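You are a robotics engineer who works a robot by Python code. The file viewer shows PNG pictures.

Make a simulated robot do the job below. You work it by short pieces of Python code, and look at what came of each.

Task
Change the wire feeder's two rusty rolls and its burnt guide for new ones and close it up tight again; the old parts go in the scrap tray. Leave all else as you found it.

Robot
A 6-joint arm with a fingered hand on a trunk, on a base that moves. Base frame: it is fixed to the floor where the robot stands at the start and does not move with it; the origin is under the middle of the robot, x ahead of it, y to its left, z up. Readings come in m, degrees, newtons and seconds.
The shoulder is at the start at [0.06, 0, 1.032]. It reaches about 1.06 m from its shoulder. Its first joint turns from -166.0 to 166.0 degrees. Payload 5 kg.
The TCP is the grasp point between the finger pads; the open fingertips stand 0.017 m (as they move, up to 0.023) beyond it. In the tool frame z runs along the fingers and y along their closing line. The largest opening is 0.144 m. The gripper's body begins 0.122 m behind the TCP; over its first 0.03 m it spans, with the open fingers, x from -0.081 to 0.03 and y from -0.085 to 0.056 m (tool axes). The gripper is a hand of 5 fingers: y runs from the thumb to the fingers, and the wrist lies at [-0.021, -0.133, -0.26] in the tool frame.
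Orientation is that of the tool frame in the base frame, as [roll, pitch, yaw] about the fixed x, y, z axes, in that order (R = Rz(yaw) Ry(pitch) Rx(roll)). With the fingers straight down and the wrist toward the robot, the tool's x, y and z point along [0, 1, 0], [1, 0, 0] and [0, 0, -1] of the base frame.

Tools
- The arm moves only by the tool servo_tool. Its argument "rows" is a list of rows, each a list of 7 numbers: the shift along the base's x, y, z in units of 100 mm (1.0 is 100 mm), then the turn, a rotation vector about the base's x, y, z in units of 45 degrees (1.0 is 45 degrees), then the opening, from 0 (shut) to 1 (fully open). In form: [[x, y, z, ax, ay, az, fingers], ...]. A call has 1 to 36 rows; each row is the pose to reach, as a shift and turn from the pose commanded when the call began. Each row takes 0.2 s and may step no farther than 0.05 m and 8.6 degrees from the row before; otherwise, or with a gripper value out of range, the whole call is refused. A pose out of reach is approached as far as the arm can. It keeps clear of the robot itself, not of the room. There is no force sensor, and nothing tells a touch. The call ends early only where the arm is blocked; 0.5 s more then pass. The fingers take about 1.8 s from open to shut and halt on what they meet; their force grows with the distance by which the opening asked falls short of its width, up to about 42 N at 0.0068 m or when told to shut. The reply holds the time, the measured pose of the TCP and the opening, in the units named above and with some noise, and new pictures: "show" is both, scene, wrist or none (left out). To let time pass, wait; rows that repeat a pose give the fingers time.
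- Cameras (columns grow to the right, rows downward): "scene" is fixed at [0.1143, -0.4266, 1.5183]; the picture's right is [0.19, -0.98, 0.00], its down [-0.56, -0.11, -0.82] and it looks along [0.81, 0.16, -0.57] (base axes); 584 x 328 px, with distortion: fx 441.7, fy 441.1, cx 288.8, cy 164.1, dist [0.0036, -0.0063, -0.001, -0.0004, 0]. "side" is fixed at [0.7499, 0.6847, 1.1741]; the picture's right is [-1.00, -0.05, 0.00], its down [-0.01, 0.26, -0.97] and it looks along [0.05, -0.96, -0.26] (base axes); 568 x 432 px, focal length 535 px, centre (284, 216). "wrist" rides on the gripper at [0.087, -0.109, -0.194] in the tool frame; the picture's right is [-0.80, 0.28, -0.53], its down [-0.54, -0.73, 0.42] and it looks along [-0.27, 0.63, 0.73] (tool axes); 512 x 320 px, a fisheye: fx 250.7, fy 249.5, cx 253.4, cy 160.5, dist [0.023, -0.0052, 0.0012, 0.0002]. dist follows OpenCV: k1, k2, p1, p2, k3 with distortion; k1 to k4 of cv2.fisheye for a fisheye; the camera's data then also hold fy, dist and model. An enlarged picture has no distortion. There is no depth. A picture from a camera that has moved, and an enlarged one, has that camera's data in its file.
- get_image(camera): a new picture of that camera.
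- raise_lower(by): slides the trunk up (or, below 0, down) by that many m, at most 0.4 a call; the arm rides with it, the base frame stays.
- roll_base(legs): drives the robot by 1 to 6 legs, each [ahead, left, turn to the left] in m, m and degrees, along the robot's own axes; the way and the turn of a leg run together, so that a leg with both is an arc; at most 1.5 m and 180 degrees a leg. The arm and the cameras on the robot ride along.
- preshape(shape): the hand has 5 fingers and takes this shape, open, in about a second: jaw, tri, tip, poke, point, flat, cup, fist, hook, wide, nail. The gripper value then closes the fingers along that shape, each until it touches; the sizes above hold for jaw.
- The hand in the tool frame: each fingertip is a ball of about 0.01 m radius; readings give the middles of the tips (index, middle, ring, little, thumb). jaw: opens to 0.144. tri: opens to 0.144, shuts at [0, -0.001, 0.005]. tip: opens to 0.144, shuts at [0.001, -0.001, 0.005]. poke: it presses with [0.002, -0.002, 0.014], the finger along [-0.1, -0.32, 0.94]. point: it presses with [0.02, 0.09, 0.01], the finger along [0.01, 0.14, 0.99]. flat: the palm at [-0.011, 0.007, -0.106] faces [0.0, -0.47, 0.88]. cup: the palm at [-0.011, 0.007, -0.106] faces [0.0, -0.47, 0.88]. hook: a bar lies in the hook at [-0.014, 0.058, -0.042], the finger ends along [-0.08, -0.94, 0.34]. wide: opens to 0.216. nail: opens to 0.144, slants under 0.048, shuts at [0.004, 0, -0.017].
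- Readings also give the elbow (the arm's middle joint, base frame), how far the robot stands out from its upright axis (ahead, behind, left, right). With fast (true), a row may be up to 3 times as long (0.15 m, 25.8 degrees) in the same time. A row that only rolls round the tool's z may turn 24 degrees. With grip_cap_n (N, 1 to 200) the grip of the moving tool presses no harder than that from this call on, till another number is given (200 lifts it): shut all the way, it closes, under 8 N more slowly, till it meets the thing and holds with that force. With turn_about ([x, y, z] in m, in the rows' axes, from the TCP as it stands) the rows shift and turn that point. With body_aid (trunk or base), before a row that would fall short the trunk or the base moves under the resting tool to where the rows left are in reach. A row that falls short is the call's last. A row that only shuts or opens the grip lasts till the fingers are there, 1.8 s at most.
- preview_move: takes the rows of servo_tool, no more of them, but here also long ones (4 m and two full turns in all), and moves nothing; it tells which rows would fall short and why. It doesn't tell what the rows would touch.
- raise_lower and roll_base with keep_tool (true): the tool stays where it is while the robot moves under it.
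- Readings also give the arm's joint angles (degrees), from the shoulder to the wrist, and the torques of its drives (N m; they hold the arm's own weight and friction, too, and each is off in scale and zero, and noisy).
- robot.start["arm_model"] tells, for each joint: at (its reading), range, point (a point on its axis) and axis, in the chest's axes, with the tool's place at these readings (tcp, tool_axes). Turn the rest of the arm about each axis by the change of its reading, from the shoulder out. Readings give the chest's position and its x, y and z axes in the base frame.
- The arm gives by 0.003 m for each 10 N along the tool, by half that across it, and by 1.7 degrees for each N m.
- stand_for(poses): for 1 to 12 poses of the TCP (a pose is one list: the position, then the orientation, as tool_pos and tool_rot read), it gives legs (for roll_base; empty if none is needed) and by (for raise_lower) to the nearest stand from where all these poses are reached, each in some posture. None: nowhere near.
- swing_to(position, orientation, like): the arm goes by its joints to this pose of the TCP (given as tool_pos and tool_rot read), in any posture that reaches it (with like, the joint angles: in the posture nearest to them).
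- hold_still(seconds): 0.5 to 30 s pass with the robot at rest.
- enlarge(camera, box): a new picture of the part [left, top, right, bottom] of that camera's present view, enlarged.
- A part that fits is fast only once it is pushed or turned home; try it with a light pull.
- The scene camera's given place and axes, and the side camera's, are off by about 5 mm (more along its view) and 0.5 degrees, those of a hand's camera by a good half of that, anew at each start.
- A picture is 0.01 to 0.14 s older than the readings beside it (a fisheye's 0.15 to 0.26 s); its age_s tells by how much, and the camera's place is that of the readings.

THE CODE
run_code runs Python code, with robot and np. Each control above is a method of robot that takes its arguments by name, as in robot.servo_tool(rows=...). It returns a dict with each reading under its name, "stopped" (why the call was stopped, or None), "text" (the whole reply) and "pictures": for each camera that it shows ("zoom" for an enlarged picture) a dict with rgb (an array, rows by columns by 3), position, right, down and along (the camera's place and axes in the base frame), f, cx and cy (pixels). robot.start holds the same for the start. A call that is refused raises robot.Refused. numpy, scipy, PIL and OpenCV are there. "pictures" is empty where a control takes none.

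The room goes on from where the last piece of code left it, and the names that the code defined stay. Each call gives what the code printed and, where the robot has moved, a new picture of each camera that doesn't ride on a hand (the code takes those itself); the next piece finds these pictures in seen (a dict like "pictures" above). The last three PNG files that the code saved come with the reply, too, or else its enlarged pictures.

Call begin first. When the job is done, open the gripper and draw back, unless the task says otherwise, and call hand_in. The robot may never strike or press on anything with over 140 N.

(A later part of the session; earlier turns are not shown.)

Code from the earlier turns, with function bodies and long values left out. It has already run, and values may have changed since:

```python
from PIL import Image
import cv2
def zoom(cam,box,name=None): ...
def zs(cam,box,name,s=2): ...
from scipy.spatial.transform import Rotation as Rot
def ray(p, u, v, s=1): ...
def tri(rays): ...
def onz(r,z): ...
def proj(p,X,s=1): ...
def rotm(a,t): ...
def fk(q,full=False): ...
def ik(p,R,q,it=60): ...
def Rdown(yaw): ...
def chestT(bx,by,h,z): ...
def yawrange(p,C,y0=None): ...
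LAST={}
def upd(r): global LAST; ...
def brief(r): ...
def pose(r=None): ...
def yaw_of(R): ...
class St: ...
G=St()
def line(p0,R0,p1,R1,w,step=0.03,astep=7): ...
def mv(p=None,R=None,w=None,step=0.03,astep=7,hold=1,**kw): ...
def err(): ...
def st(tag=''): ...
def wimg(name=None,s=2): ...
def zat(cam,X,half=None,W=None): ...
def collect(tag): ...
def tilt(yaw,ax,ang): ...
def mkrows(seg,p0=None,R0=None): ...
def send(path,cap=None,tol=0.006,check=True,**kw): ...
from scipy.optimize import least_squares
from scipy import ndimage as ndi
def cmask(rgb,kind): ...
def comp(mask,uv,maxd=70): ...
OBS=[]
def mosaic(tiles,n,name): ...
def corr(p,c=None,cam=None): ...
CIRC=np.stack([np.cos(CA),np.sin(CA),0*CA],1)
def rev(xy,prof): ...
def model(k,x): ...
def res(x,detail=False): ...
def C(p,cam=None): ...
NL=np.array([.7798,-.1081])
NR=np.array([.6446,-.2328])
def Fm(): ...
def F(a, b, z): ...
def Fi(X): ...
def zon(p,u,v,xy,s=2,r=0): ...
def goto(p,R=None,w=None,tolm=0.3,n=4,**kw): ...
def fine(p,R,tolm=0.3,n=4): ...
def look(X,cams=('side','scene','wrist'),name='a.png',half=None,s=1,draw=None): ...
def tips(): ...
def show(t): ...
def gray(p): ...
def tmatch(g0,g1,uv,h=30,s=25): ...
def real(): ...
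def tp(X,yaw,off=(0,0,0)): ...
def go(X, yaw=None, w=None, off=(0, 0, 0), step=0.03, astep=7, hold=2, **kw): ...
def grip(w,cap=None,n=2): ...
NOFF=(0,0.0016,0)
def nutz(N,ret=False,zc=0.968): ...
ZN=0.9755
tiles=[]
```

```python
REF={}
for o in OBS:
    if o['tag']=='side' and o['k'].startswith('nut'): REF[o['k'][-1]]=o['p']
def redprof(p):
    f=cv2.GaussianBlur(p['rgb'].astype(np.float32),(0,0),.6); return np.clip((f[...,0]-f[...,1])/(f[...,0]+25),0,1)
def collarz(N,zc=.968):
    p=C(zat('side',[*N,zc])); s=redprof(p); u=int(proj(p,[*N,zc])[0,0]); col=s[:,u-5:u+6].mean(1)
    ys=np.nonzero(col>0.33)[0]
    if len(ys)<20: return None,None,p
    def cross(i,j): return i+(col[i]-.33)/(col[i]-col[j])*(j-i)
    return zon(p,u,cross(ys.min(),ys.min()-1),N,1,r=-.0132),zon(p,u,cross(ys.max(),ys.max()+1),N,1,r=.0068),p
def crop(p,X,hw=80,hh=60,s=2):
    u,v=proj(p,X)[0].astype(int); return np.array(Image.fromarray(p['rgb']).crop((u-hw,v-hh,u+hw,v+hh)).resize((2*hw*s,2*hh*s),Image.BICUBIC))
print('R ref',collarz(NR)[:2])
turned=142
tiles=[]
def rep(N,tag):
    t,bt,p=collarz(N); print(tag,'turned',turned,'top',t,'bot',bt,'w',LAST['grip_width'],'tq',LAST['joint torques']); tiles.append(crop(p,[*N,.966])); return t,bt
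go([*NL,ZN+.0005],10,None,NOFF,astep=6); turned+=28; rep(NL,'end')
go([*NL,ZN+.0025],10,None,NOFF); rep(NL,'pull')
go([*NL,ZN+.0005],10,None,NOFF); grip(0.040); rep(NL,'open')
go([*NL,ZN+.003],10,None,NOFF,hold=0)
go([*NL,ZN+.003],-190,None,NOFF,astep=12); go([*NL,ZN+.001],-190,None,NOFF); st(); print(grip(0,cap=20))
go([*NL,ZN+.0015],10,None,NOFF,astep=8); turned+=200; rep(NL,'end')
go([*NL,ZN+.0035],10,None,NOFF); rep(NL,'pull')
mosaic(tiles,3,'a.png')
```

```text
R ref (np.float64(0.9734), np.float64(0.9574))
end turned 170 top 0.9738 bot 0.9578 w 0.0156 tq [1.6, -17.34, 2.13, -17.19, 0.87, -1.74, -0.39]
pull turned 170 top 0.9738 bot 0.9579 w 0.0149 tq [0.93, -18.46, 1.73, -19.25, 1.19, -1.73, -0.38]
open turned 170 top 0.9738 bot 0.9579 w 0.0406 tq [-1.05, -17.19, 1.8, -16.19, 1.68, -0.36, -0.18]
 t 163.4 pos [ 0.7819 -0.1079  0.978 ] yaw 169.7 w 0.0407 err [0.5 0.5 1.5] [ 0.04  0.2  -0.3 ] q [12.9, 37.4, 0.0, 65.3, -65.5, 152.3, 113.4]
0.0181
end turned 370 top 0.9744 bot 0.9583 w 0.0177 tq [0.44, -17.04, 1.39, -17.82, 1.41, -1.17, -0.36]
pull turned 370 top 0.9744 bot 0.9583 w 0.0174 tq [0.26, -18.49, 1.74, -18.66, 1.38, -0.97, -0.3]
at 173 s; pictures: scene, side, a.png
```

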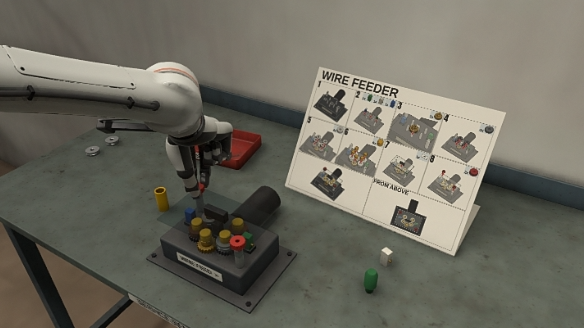

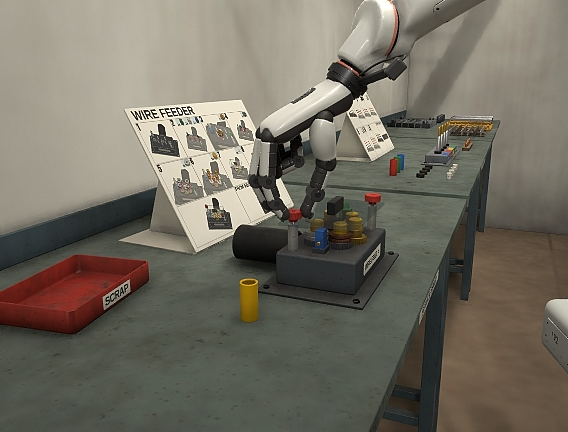

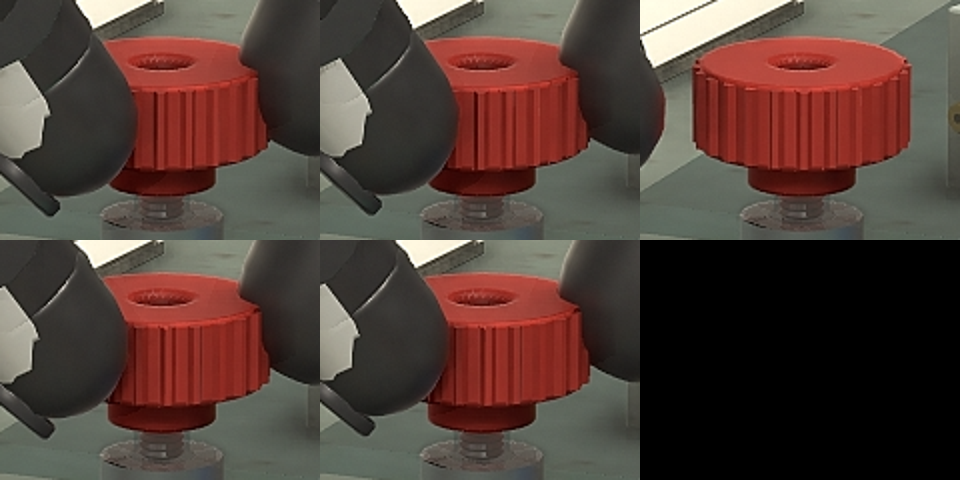

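```python
def unscrew(N,nmax,y0=-190,y1=10,first_cap=20):
    global turned
    for i in range(nmax):
        z=ZN+turned/360*.001
        if LAST['grip_width']<0.03:
            go([*N,z],None,None,NOFF); grip(0.040)
        go([*N,z+.002],None,None,NOFF,hold=0)
        go([*N,z+.002],y0,None,NOFF,astep=12); go([*N,z],y0,None,NOFF); grip(0,cap=30 if turned==0 else 20)
        go([*N,z+.0006],y1,None,NOFF,astep=8); turned+=y1-y0; t0,b0=rep(N,'end')
        go([*N,z+.003],y1,None,NOFF); t1,b1=rep(N,'pull')
        if t1 is None or t1-t0>.0006 or t1>.9733+turned/360*.001+.0009: print('FREE?'); return True
    return False
tiles=[]
unscrew(NL,5)
mosaic(tiles,4,'a.png')
```

```text
end turned 570 top 0.9749 bot 0.9584 w 0.0181 tq [0.24, -17.19, 1.74, -16.68, 1.31, -0.25, -0.11]
pull turned 570 top 0.9749 bot 0.9584 w 0.0181 tq [-0.73, -20.32, 1.97, -19.05, 1.6, -0.44, -0.17]
end turned 770 top 0.9755 bot 0.959 w 0.0171 tq [0.08, -17.37, 1.68, -17.04, 0.98, -1.44, -0.39]
pull turned 770 top 0.9755 bot 0.959 w 0.0171 tq [1.29, -18.77, 1.67, -17.51, 1.03, -1.16, -0.35]
end turned 970 top 0.976 bot 0.9593 w 0.0182 tq [-0.59, -17.86, 1.62, -17.63, 1.58, -0.22, -0.12]
pull turned 970 top 0.976 bot 0.9593 w 0.0182 tq [-0.75, -20.29, 2.04, -19.0, 2.08, -0.58, -0.22]
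end turned 1170 top 0.9766 bot 0.9601 w 0.0168 tq [1.72, -16.88, 2.08, -17.31, 0.93, -1.13, -0.32]
pull turned 1170 top 0.9766 bot 0.9601 w 0.0168 tq [0.64, -20.08, 1.78, -19.01, 1.21, -1.44, -0.34]
end turned 1370 top 0.9771 bot 0.9603 w 0.0151 tq [1.24, -16.99, 1.22, -18.13, 1.15, -1.03, -0.31]
pull turned 1370 top 0.9771 bot 0.9603 w 0.0149 tq [0.37, -18.98, 1.85, -18.61, 1.17, -1.22, -0.31]
at 260 s; pictures: scene, side, a.png
```

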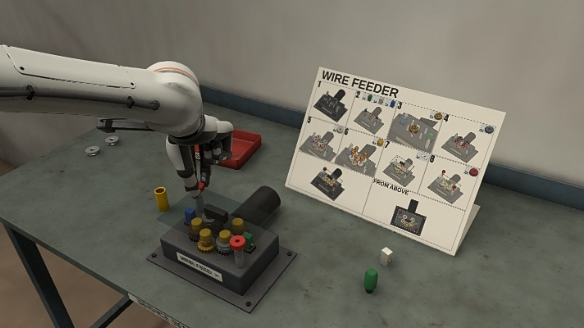

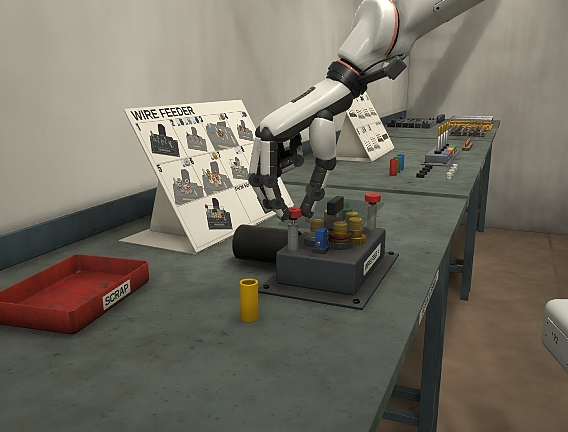

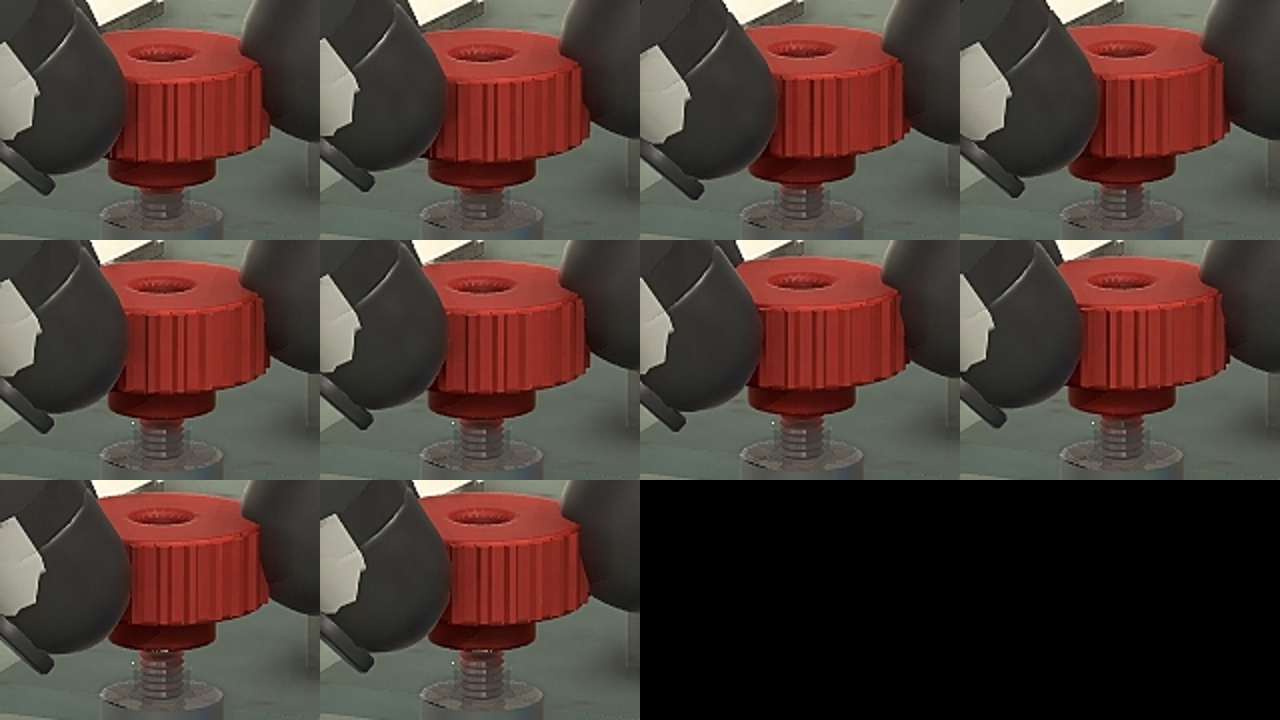

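```python
tiles=[]
unscrew(NL,6)
mosaic(tiles,4,'a.png')
```

```text
end turned 1570 top 0.9777 bot 0.9612 w 0.0154 tq [0.12, -15.93, 2.09, -14.71, 0.41, -0.53, -0.39]
pull turned 1570 top 0.9777 bot 0.9612 w 0.0154 tq [0.89, -18.79, 1.84, -17.12, 0.56, -0.36, -0.33]
end turned 1770 top 0.9782 bot 0.9613 w 0.0166 tq [0.19, -17.48, 2.19, -16.68, 0.87, -0.95, -0.29]
pull turned 1770 top 0.9782 bot 0.9613 w 0.0183 tq [-0.32, -20.6, 2.17, -19.24, 2.04, -0.76, -0.2]
end turned 1970 top 0.9789 bot 0.9623 w 0.0171 tq [0.27, -16.66, 1.85, -16.19, 1.02, -0.88, -0.31]
pull turned 1970 top 0.9821 bot 0.9662 w 0.0185 tq [-1.81, -16.54, 2.12, -16.85, 1.47, -0.3, -0.13]
FREE?
at 314 s; pictures: scene, side, a.png
```

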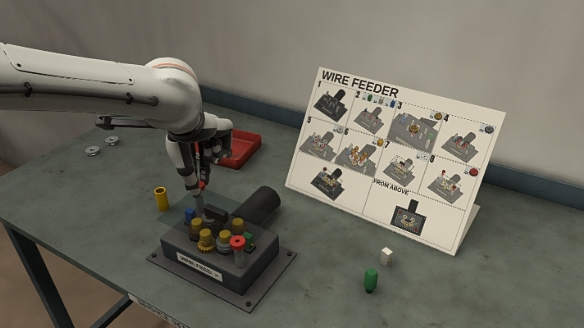

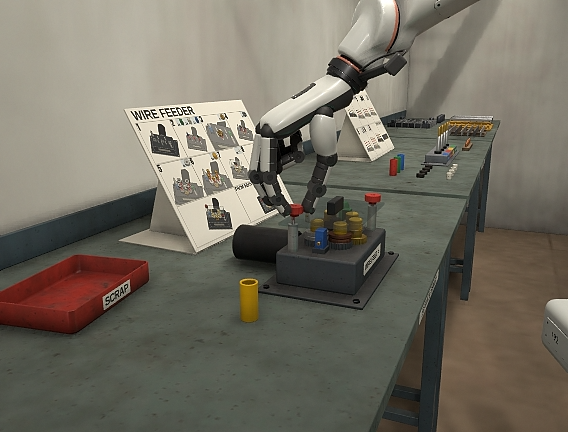

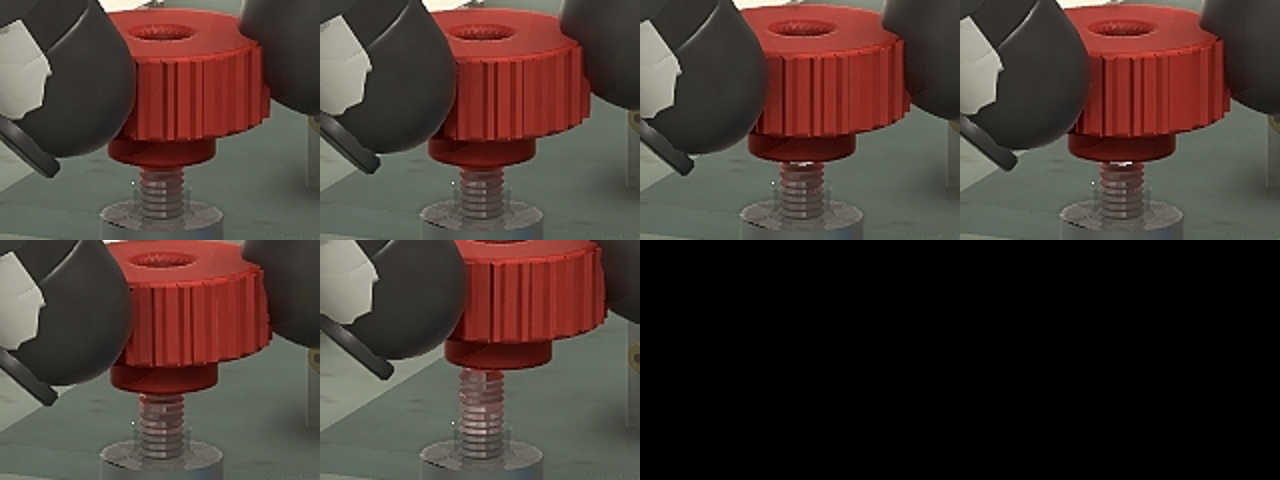

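```python
go([*NL,G.p[2]+.02],None,None,NOFF,step=.005); st(); print(LAST['fingertips'])
TH=np.radians(np.arange(0,360,7.5)); DIRS=np.stack([np.cos(TH),np.sin(TH)],1)
NUTP=[(.0132,0),(.014,-.0008),(.014,-.0108),(.0068,-.0160)]   # from the top face down
def body(x,prof):
    R=Rot.from_rotvec([x[3],x[4],0]).as_matrix(); return rev((0,0),prof)@R.T+x[:3]
def bigmask(mask,uv,rad):
    m=ndi.binary_opening(mask,iterations=1); lab,n=ndi.label(m); P=[]
    for i in range(1,n+1):
        ys,xs=np.nonzero(lab==i)
        if len(xs)>250 and np.hypot(xs.mean()-uv[0],ys.mean()-uv[1])<rad: P.append(np.stack([xs,ys],1))
    return np.vstack(P) if P else None
def silfit(X0,prof,maskf,cams=('side','scene','wrist'),name='a.png',tilt=True,s=1):
    X0=np.array(X0,float); obs=[]; zc=np.mean([z for r,z in prof]); Rm=max(r for r,z in prof)
    for c in cams:
        p=zat(c,X0+[0,0,zc])
        if p is None: continue
        p=C(p); uv=proj(p,X0+[0,0,zc])[0]; sc=p['f']/((X0-p['position'])@p['along'])
        P=bigmask(maskf(p['rgb']),uv,Rm*sc*1.1)
        obs.append((p,None if P is None else (P@DIRS.T).max(0)+.5,sc))
    def f(x,k):
        out=[]
        for p,h,sc in obs:
            if h is None: continue
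            r=((proj(p,body(x,prof))@DIRS.T).max(0)-h)/sc*1000
            out.append(np.where(r>0,k*np.sqrt(np.log1p((r/k)**2)),r)/.15)
        return np.concatenate(out+[x[3:]/(.15 if tilt else 1e-4),(x[:3]-X0)/.01])
    x=np.r_[X0,0,0]
    for k in (2,.6,.25,.12): x=least_squares(f,x,args=(k,),x_scale=[1e-3]*3+[.05]*2).x
    ims=[]
    for p,h,sc in obs:
        im=cv2.resize(p['rgb'],None,fx=2,fy=2,interpolation=cv2.INTER_CUBIC)
        for u,v in proj(p,body(x,prof),2)[::2]: cv2.circle(im,(int(u*16),int(v*16)),14,(0,255,255),-1,cv2.LINE_AA,4)
        u,v=proj(p,x[:3]+[0,0,zc],2)[0].astype(int); ims.append(np.array(Image.fromarray(im).crop((u-250,v-250,u+250,v+250))))
    if name: mosaic(ims,len(ims),name)
    return x
def inhand(x): return G.R.T@(x[:3]-G.p)
x=silfit([*NL,G.p[2]-.002],NUTP,lambda im:cmask(im,'red')); print(x[:3],np.degrees(x[3:]),'in hand',inhand(x))
V=look([*NL,.96],name='b.png',cams=('side','wrist'),s=1)
```

```text
t 315.5 pos [ 0.7774 -0.1099  1.0055] yaw 9.8 w 0.0185 err [-0.8 -1.5  2.1] [-0.38 -0.17 -0.2 ] q [26.7, -3.0, 0.0, 115.8, 20.7, 47.5, -69.5]
[[0.0121, 0.0165, 0.0054], [-0.0125, 0.0177, 0.0057], [-0.0362, -0.0051, -0.0933], [-0.052, -0.0068, -0.1003], [-0.0008, -0.0215, 0.0041]]
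[ 0.7777 -0.1117  1.0027] [-1.4156 -6.1924] in hand [-0.0032 -0.0011  0.0007]
at 316 s; pictures: scene, side, a.png, b.png
```

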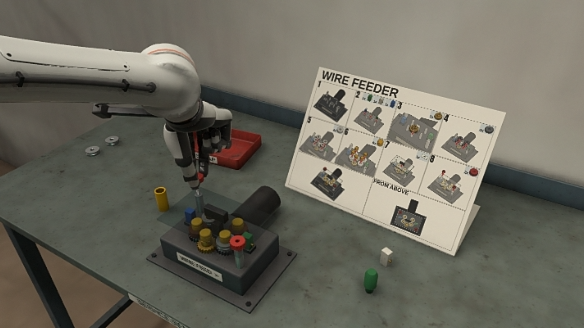

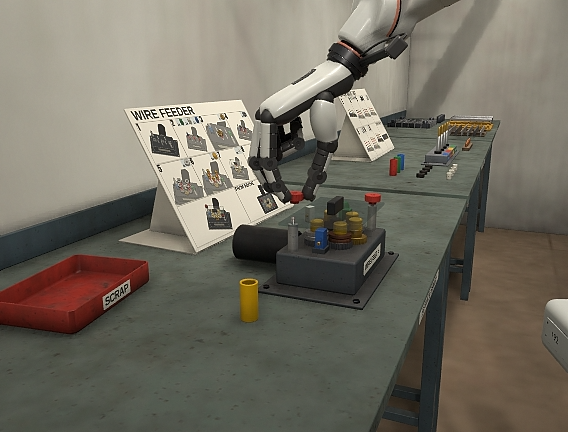

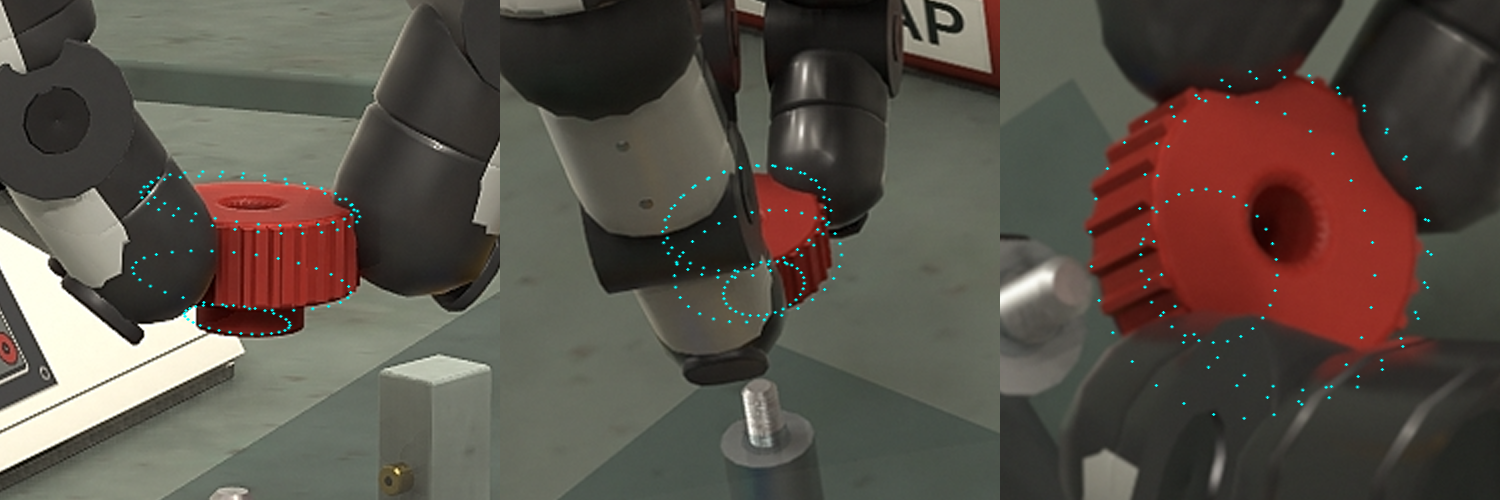

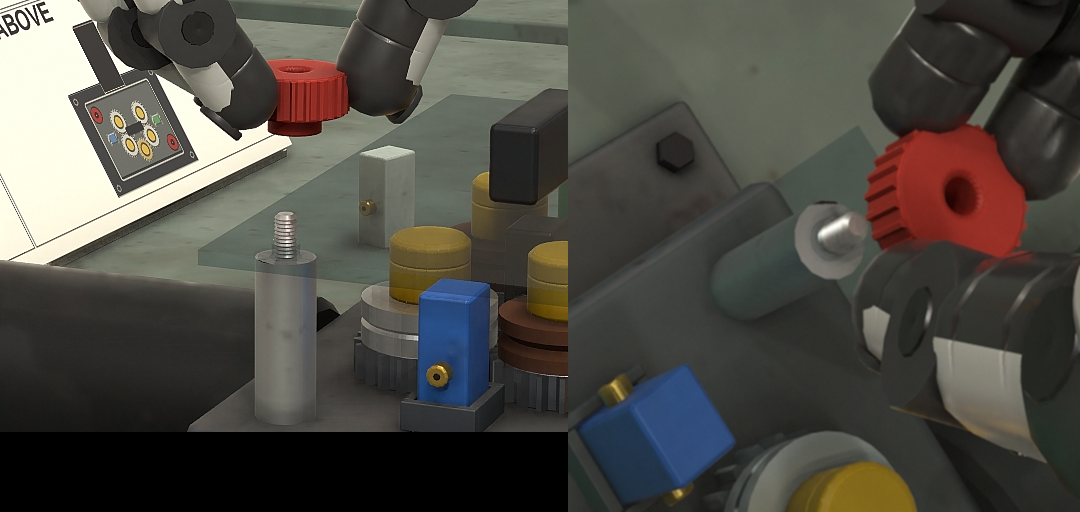

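```python
ZT=0.8507
SPOT={'nutL':F(-.10,.21,0)[:2],'nutR':F(-.10,.275,0)[:2]}
go([*NL,1.04],None,None,NOFF,hold=0)
go([*SPOT['nutL'],1.04],-20,hold=0); go([*SPOT['nutL'],.89],-20); go([*SPOT['nutL'],.873],-20,step=.005); st(); print(LAST['joint torques'])
Xs=[*SPOT['nutL'],ZT]
V=look([*SPOT['nutL'],.865],name='v',cams=('side','scene'),s=2,draw=[CIRC[::3]*.007+Xs])
```

```text
t 322.2 pos [0.6896 0.0615 0.8734] yaw -20.2 w 0.0166 err [-0.9  0.4  0.4] [-0.16 -0.15 -0.2 ] q [-10.7, -13.4, 0.0, 146.4, -60.2, 26.2, 70.1]
[-1.79, -11.32, 2.27, -14.28, -0.81, -0.51, -0.07]
at 322 s; pictures: scene, side, v0.png, v1.png
```

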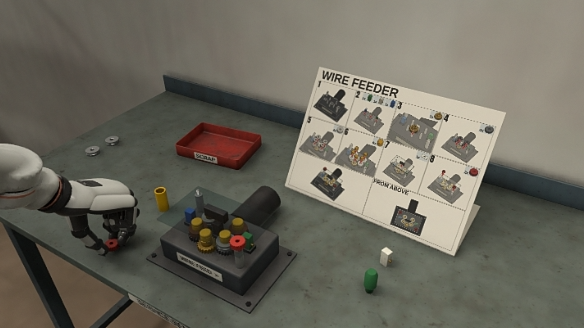

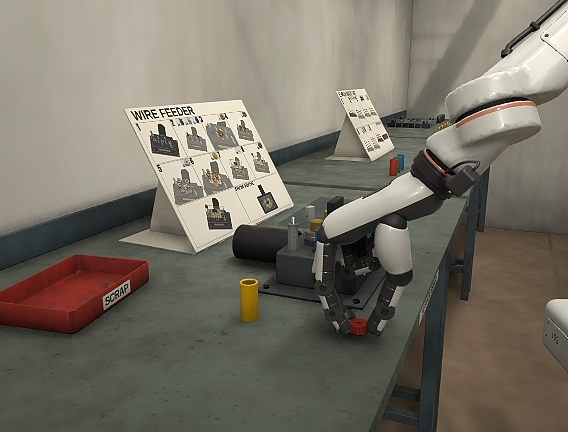

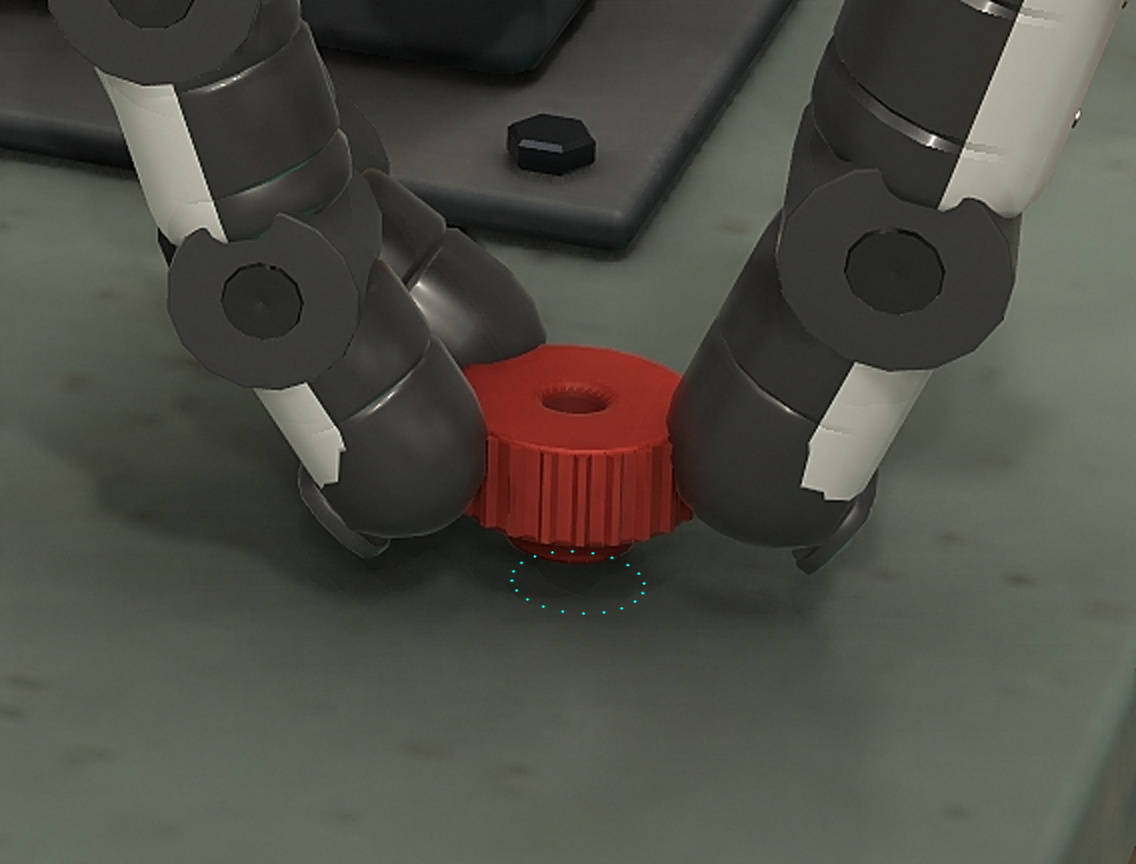

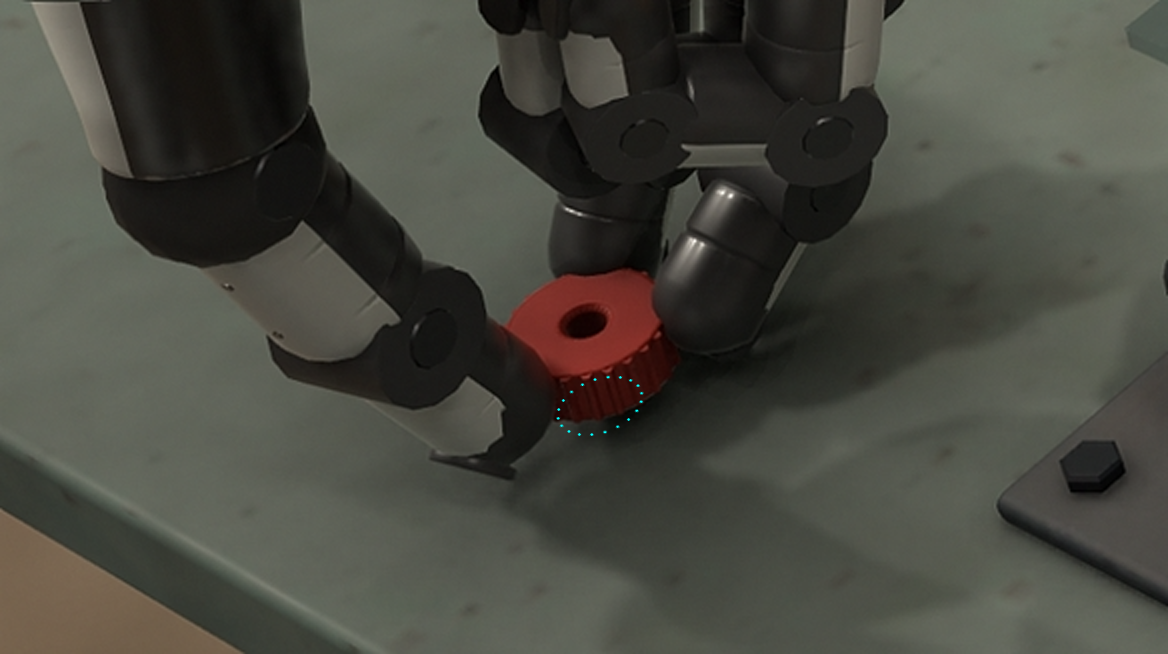

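```python
h,e=tri([ray(V['side'],575,399,2),ray(V['scene'],584,321,2)]); print(h,e,G.R.T@(h-G.p))
SPOT={'nutL':F(-.07,.21,0)[:2],'nutR':F(-.07,.275,0)[:2]}
go([*SPOT['nutL'],.875]); go([*SPOT['nutL'],.872])
def track(X,cam='side',h=25):
    p0=C(zat(cam,X)); g0=gray(p0); uv=proj(p0,X)[0]; sc=p0['f']/((np.array(X)-p0['position'])@p0['along'])/1000
    def f(): 
        p=zat(cam,X); d=tmatch(g0,gray(p),uv,h=h,s=40)/sc
        return np.array([d[0],-d[1]/abs(p0['down'][2])]).round(2)
    return f
tr=track([*SPOT['nutL'],.865])
for z in (.871,.870,.869,.868,.867,.866):
    go([*SPOT['nutL'],z]); print(z,tr(),LAST['tool_pos'][2],LAST['joint torques'])
```

```text
[0.6911 0.0592 0.8709] [0.0001, 0.0001] [-0.0016  0.0013  0.0021]
0.871 [ 0.16 -0.  ] 0.8726 [-1.24, -13.0, 1.53, -14.72, -0.58, -0.69, -0.24]
0.87 [ 0.16 -1.86] 0.87 [-0.63, -12.15, 2.03, -14.55, -0.6, -0.71, -0.28]
0.869 [-0.27 -2.46] 0.8696 [-1.63, -12.95, 1.46, -14.69, -0.64, -0.71, -0.22]
0.868 [ 0.3  -3.79] 0.8686 [-1.05, -12.09, 1.44, -14.6, -0.68, -0.56, -0.06]
0.867 [ 0.21 -3.87] 0.8684 [-1.07, -11.71, 1.98, -12.95, -0.67, -0.44, -0.15]
0.866 [-0.2  -3.72] 0.8679 [-0.9, -10.73, 1.5, -13.17, -0.61, -0.36, -0.21]
at 328 s; pictures: scene, side, 603_zoom.png, 606_zoom.png, 609_zoom.png
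```

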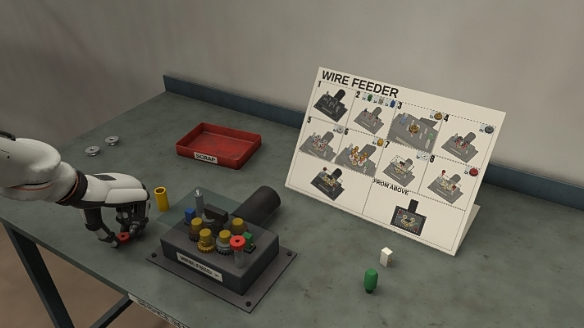

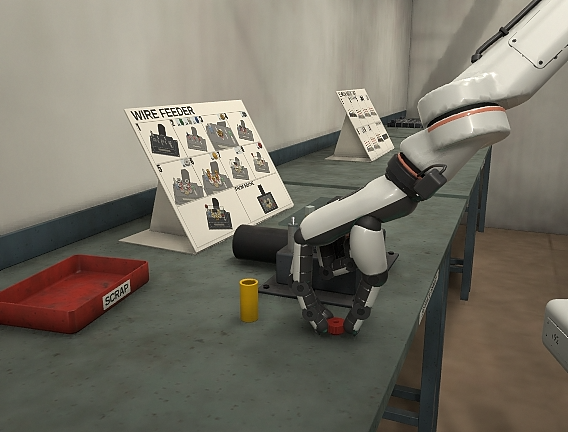

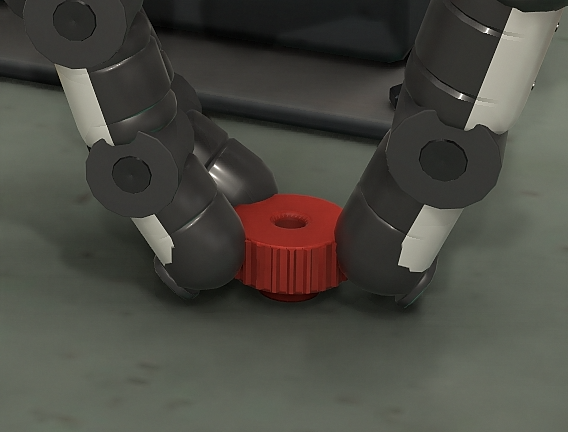

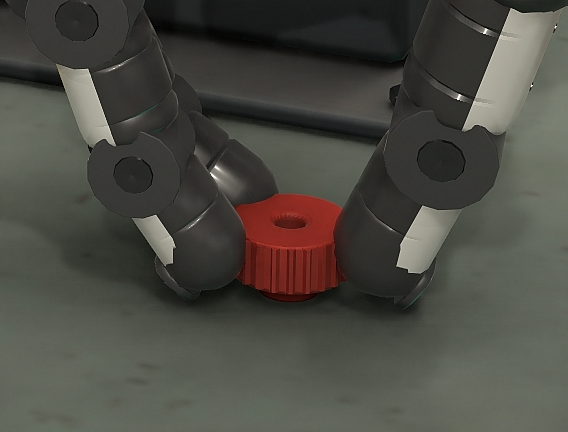

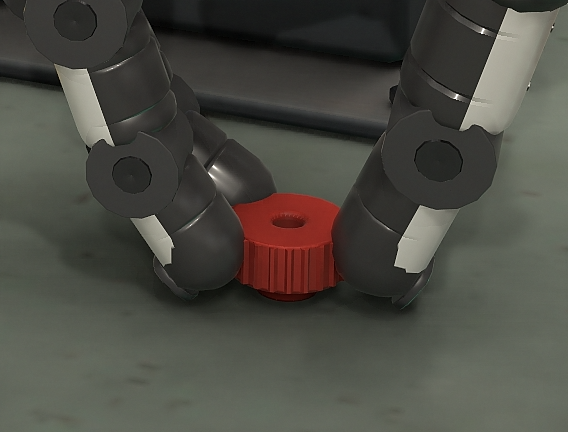

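```python
ZT=0.850
go([*SPOT['nutL'],.8685])
def release(w0,w1,n=4):
    send([(G.p,G.R,w) for w in np.linspace(w0,w1,n)]+[(G.p,G.R,w1)]*2,check=False); return LAST['grip_width']
print(release(.018,.038))
go([*SPOT['nutL'],.90],step=.008,hold=0); go([*SPOT['nutL'],1.03])
x=silfit([*SPOT['nutL'],ZT+.016],NUTP,lambda im:cmask(im,'red'),cams=('side','scene')); print(x[:3],np.degrees(x[3:]),SPOT['nutL'])
NOFF=(0,0.0008,0)
go([*NR,1.03],-20,0.042,NOFF); st()
go([*NR,.99],-20,0.042,NOFF); go([*NR,ZN+.002],-20,0.042,NOFF,step=.006); st()
V=look([*NR,.972],name='b.png',cams=('side','wrist','scene'))
```

```text
0.0383
[0.7194 0.0488 0.8668] [-0.2334  0.4504] [0.7186 0.0508]
 t 337.2 pos [ 0.642  -0.2329  1.0302] yaw -20.2 w 0.0415 err [-1.8 -0.4  0.2] [-0.16 -0.15 -0.2 ] q [46.2, -17.4, 0.0, 125.7, 12.2, 46.6, -52.7]
 t 339.4 pos [ 0.6435 -0.2329  0.9787] yaw -20.2 w 0.0415 err [-0.3 -0.4  1.2] [-0.03 -0.09 -0.2 ] q [46.1, -14.6, 0.0, 130.8, 19.2, 38.3, -56.2]
at 339 s; pictures: scene, side, a.png, b.png
```

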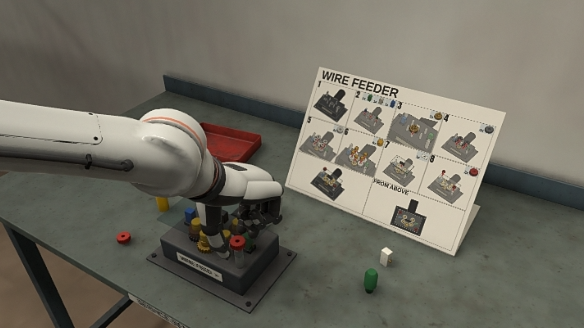

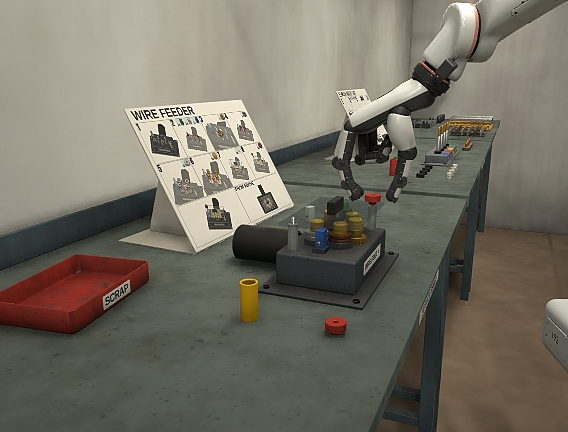

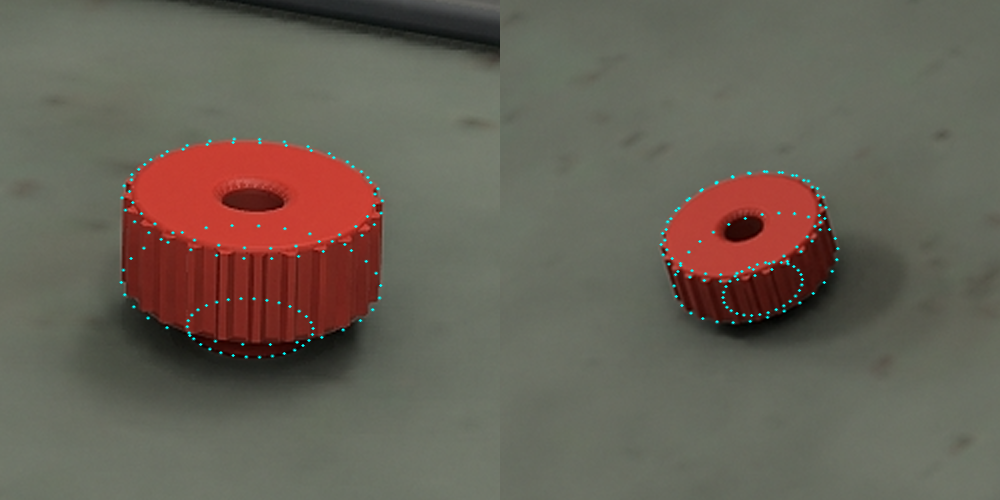

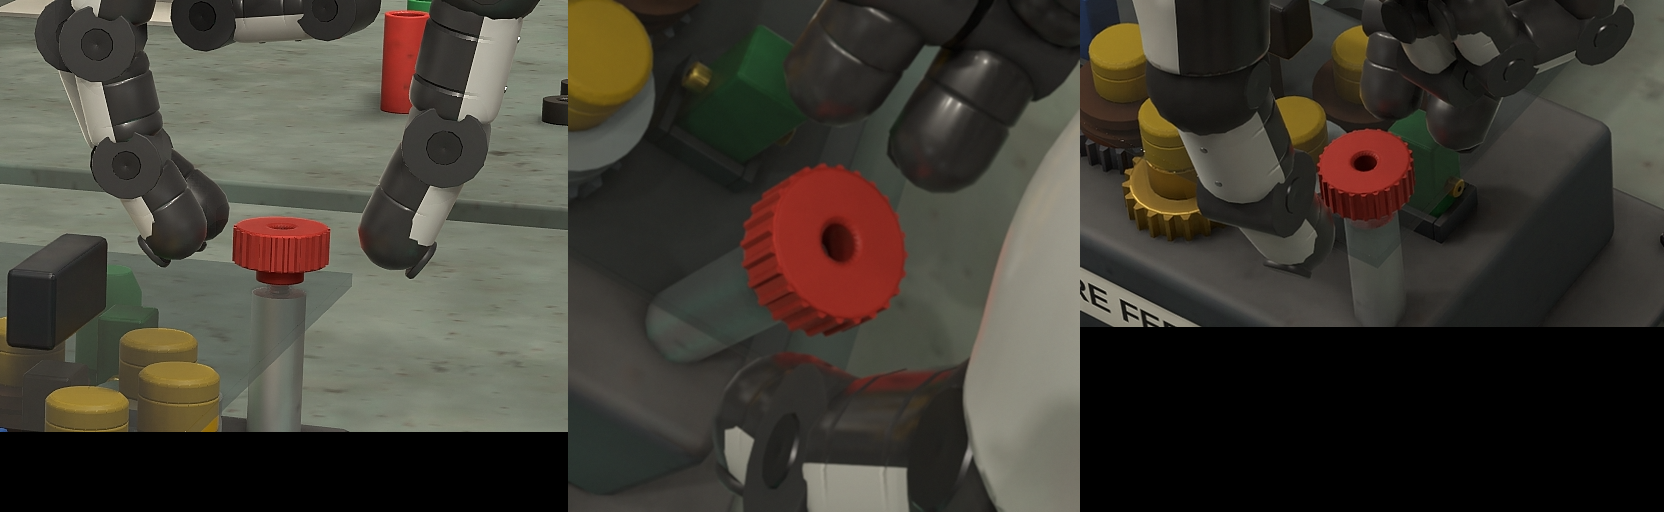

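```python
ZT=0.8507
NUTL_REST=x[:3].copy()
turned=0; tiles=[]
unscrew(NR,5,y0=-200,y1=0)
mosaic(tiles,4,'a.png')
```

```text
end turned 200 top 0.9739 bot 0.958 w 0.0149 tq [0.24, -13.57, 2.49, -16.03, 1.02, 0.01, -0.31]
pull turned 200 top 0.9739 bot 0.958 w 0.0156 tq [0.89, -14.43, 1.65, -17.27, 1.13, -0.3, -0.36]
end turned 400 top 0.9744 bot 0.9582 w 0.017 tq [0.17, -14.19, 1.7, -16.31, 1.53, 0.4, -0.18]
pull turned 400 top 0.9744 bot 0.9582 w 0.0167 tq [-0.53, -15.56, 1.46, -17.09, 1.63, 0.34, -0.13]
end turned 600 top 0.975 bot 0.9592 w 0.0143 tq [0.42, -14.81, 1.63, -17.27, 1.44, -0.12, -0.19]
pull turned 600 top 0.975 bot 0.9592 w 0.0143 tq [-0.18, -16.02, 1.96, -18.44, 1.68, 0.22, -0.13]
end turned 800 top 0.9756 bot 0.959 w 0.0149 tq [-0.19, -14.27, 1.7, -15.88, 1.49, 0.1, -0.25]
pull turned 800 top 0.9756 bot 0.959 w 0.0143 tq [0.15, -15.3, 1.65, -16.86, 1.51, 0.23, -0.18]
end turned 1000 top 0.9761 bot 0.9599 w 0.0143 tq [0.79, -13.85, 2.26, -16.07, 1.22, -0.53, -0.45]
pull turned 1000 top 0.9761 bot 0.9599 w 0.0142 tq [0.35, -15.03, 1.82, -17.8, 1.52, -0.31, -0.3]
at 424 s; pictures: scene, side, a.png
```

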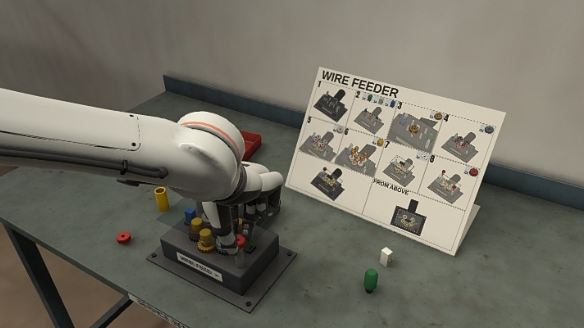

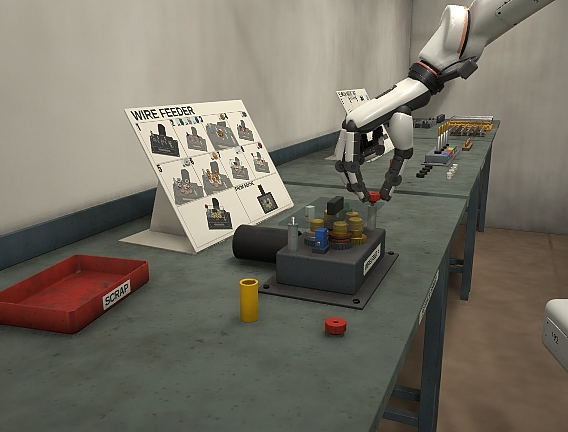

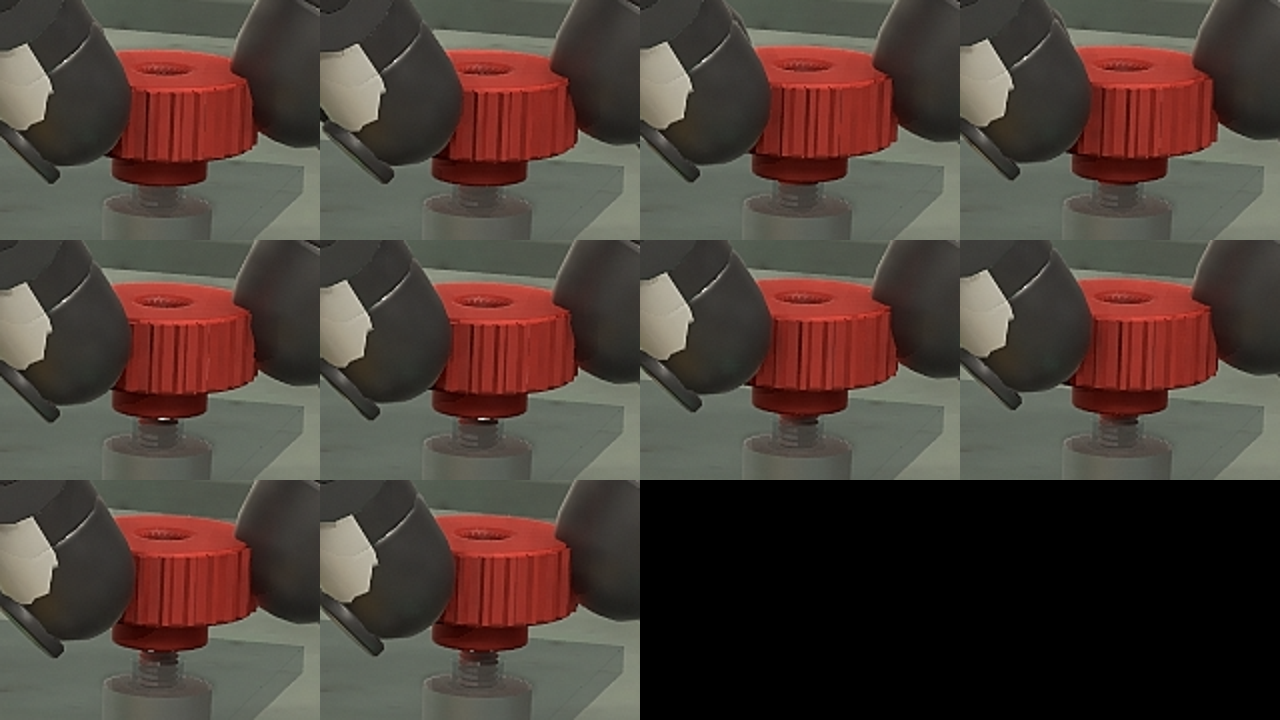

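```python
tiles=[]
free=unscrew(NR,6,y0=-200,y1=0)
mosaic(tiles,4,'a.png')
if free:
    go([*NR,G.p[2]+.02],None,None,NOFF,step=.005); st()
    V=look([*NR,.985],name='b.png',cams=('side','wrist','scene'))
```

```text
end turned 1200 top 0.9766 bot 0.96 w 0.0169 tq [0.14, -12.75, 1.65, -16.46, 1.1, -0.6, -0.32]
pull turned 1200 top 0.9767 bot 0.96 w 0.0169 tq [0.89, -14.73, 2.6, -17.23, 1.13, -0.52, -0.36]
end turned 1400 top 0.9772 bot 0.9609 w 0.0187 tq [1.31, -13.14, 2.09, -16.1, 0.76, -0.29, -0.33]
pull turned 1400 top 0.9772 bot 0.9609 w 0.0187 tq [1.28, -15.29, 1.87, -17.03, 0.92, -0.4, -0.35]
end turned 1600 top 0.9778 bot 0.9614 w 0.0155 tq [1.52, -14.2, 1.77, -16.24, 0.51, -0.24, -0.41]
pull turned 1600 top 0.9778 bot 0.9612 w 0.0156 tq [1.28, -15.75, 1.78, -16.89, 0.62, 0.0, -0.35]
end turned 1800 top 0.9783 bot 0.962 w 0.0162 tq [1.77, -13.3, 1.94, -16.29, 0.43, -0.73, -0.38]
pull turned 1800 top 0.9783 bot 0.962 w 0.016 tq [1.29, -14.95, 1.61, -17.71, 0.91, -0.49, -0.39]
end turned 2000 top 0.9786 bot 0.964 w 0.0145 tq [1.24, -13.56, 2.43, -17.06, 0.99, -0.9, -0.49]
pull turned 2000 top 0.9815 bot 0.9658 w 0.0145 tq [-1.45, -13.4, 2.05, -16.64, 1.93, 0.19, -0.11]
FREE?
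 t 511.8 pos [ 0.6407 -0.2338  1.0039] yaw -0.1 w 0.0145 err [-3.1 -1.   0.4] [-0.3  0.1 -0.1] q [51.4, -10.4, 0.0, 123.2, 23.2, 57.1, -88.1]
at 512 s; pictures: scene, side, a.png, b.png
```

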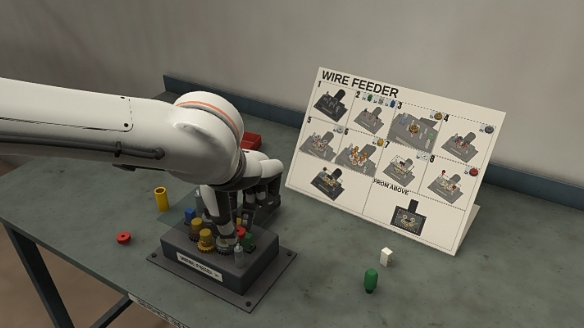

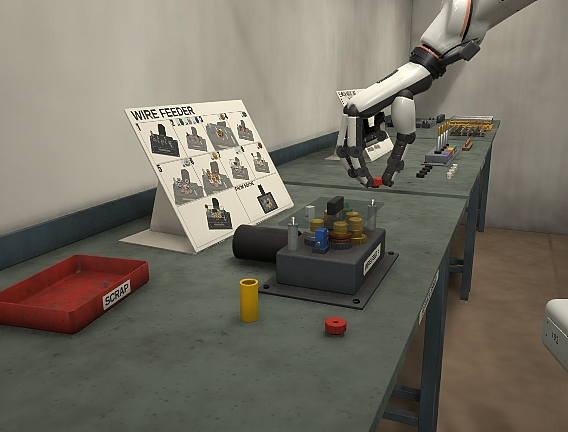

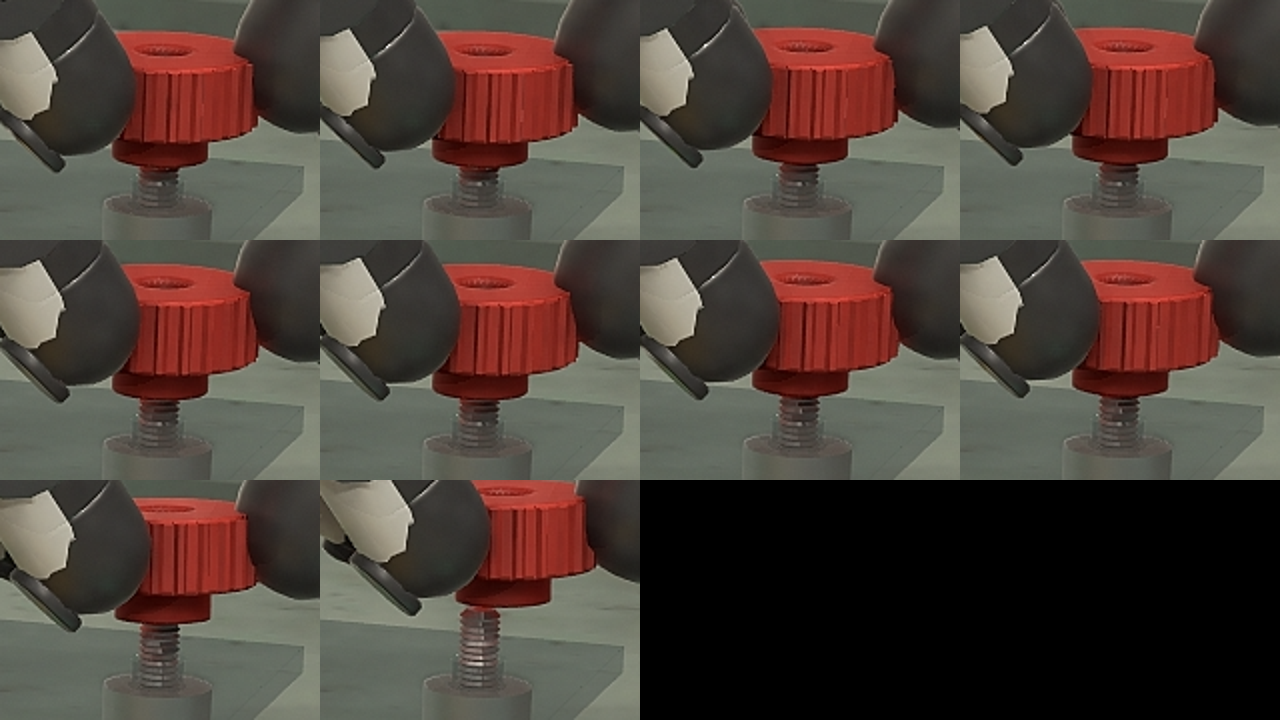

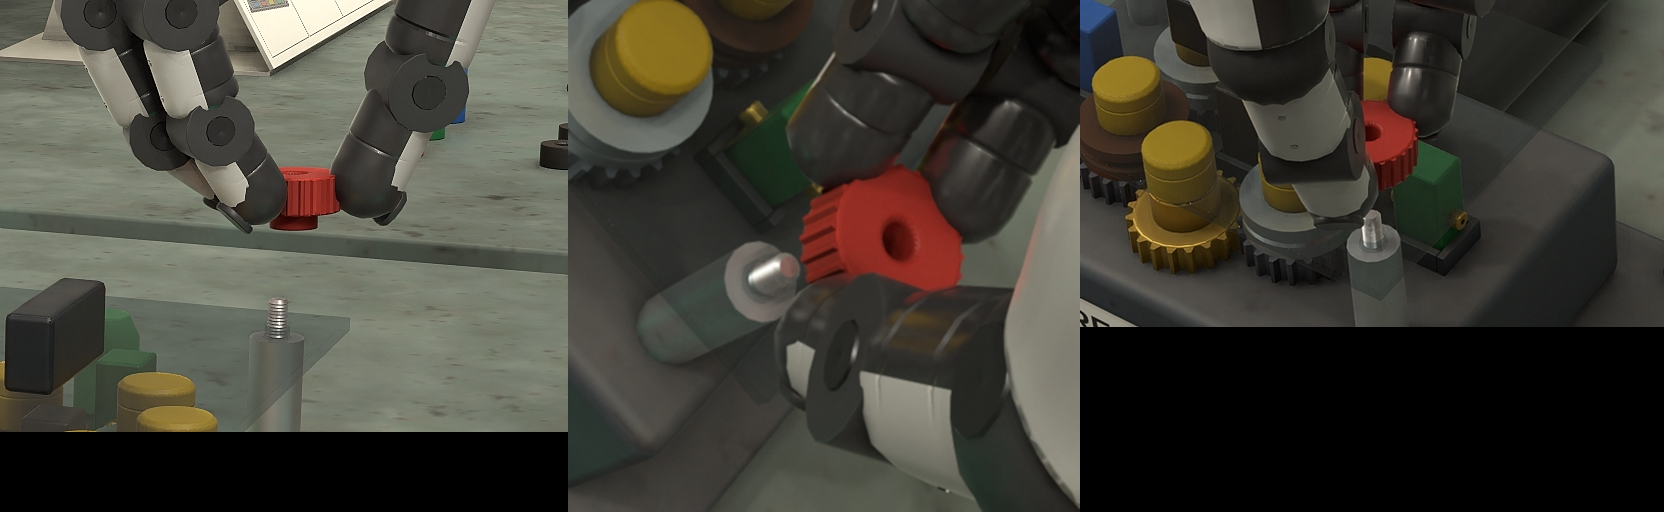

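```python
go([*NR,1.04],None,None,NOFF,hold=0)
go([*SPOT['nutR'],1.04],-20,hold=0); go([*SPOT['nutR'],.89],-20); go([*SPOT['nutR'],.874],-20,step=.005); st(); print(LAST['fingertips'])
def lower(xy,zs,Xtr,off=(0,0,0),cam='side',lagmax=1.3,h=25):
    tr=track(Xtr,cam,h); z0=(G.p+G.R@np.array(off))[2]
    for z in zs:
        go([*xy,z],off=off); d=tr(); lag=(z0-z)*1000+d[1]; print('%.4f'%z,d,'lag %.1f'%lag,LAST['tool_pos'][2],LAST['joint torques'][1],LAST['joint torques'][3])
        if lag>lagmax: return z+lag/1000
    return None
zc=lower(SPOT['nutR'],np.arange(.872,.8655,-.001),[*SPOT['nutR'],.866]); print(zc)
V=look([*SPOT['nutR'],.865],name='a.png',cams=('side','scene','wrist'))
```

```text
t 519.0 pos [0.7393 0.1115 0.8763] yaw -20.2 w 0.0149 err [-1.7 -0.4  2.3] [-0.38  0.14 -0.2 ] q [-17.5, -3.4, 0.0, 136.5, -63.0, 31.1, 75.3]
[[0.0115, 0.013, 0.0052], [-0.0119, 0.0165, 0.0049], [-0.0361, -0.0058, -0.0934], [-0.052, -0.0081, -0.1004], [-0.0003, -0.0205, 0.0045]]
0.8720 [ 0.23 -2.62] lag -0.6 0.8733 -15.34 -14.36
0.8710 [ 0.57 -3.79] lag -0.8 0.8707 -14.52 -14.77
0.8700 [ 0.86 -4.07] lag -0.1 0.871 -14.58 -14.25
0.8690 [ 0.38 -4.87] lag 0.1 0.8704 -15.22 -14.05
0.8680 [ 0.79 -6.29] lag -0.3 0.8701 -13.95 -13.99
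0.8670 [ 0.24 -6.3 ] lag 0.7 0.8689 -14.12 -14.05
0.8660 [ 0.25 -6.47] lag 1.5 0.8686 -13.06 -12.37
0.86753
at 524 s; pictures: scene, side, a.png
```

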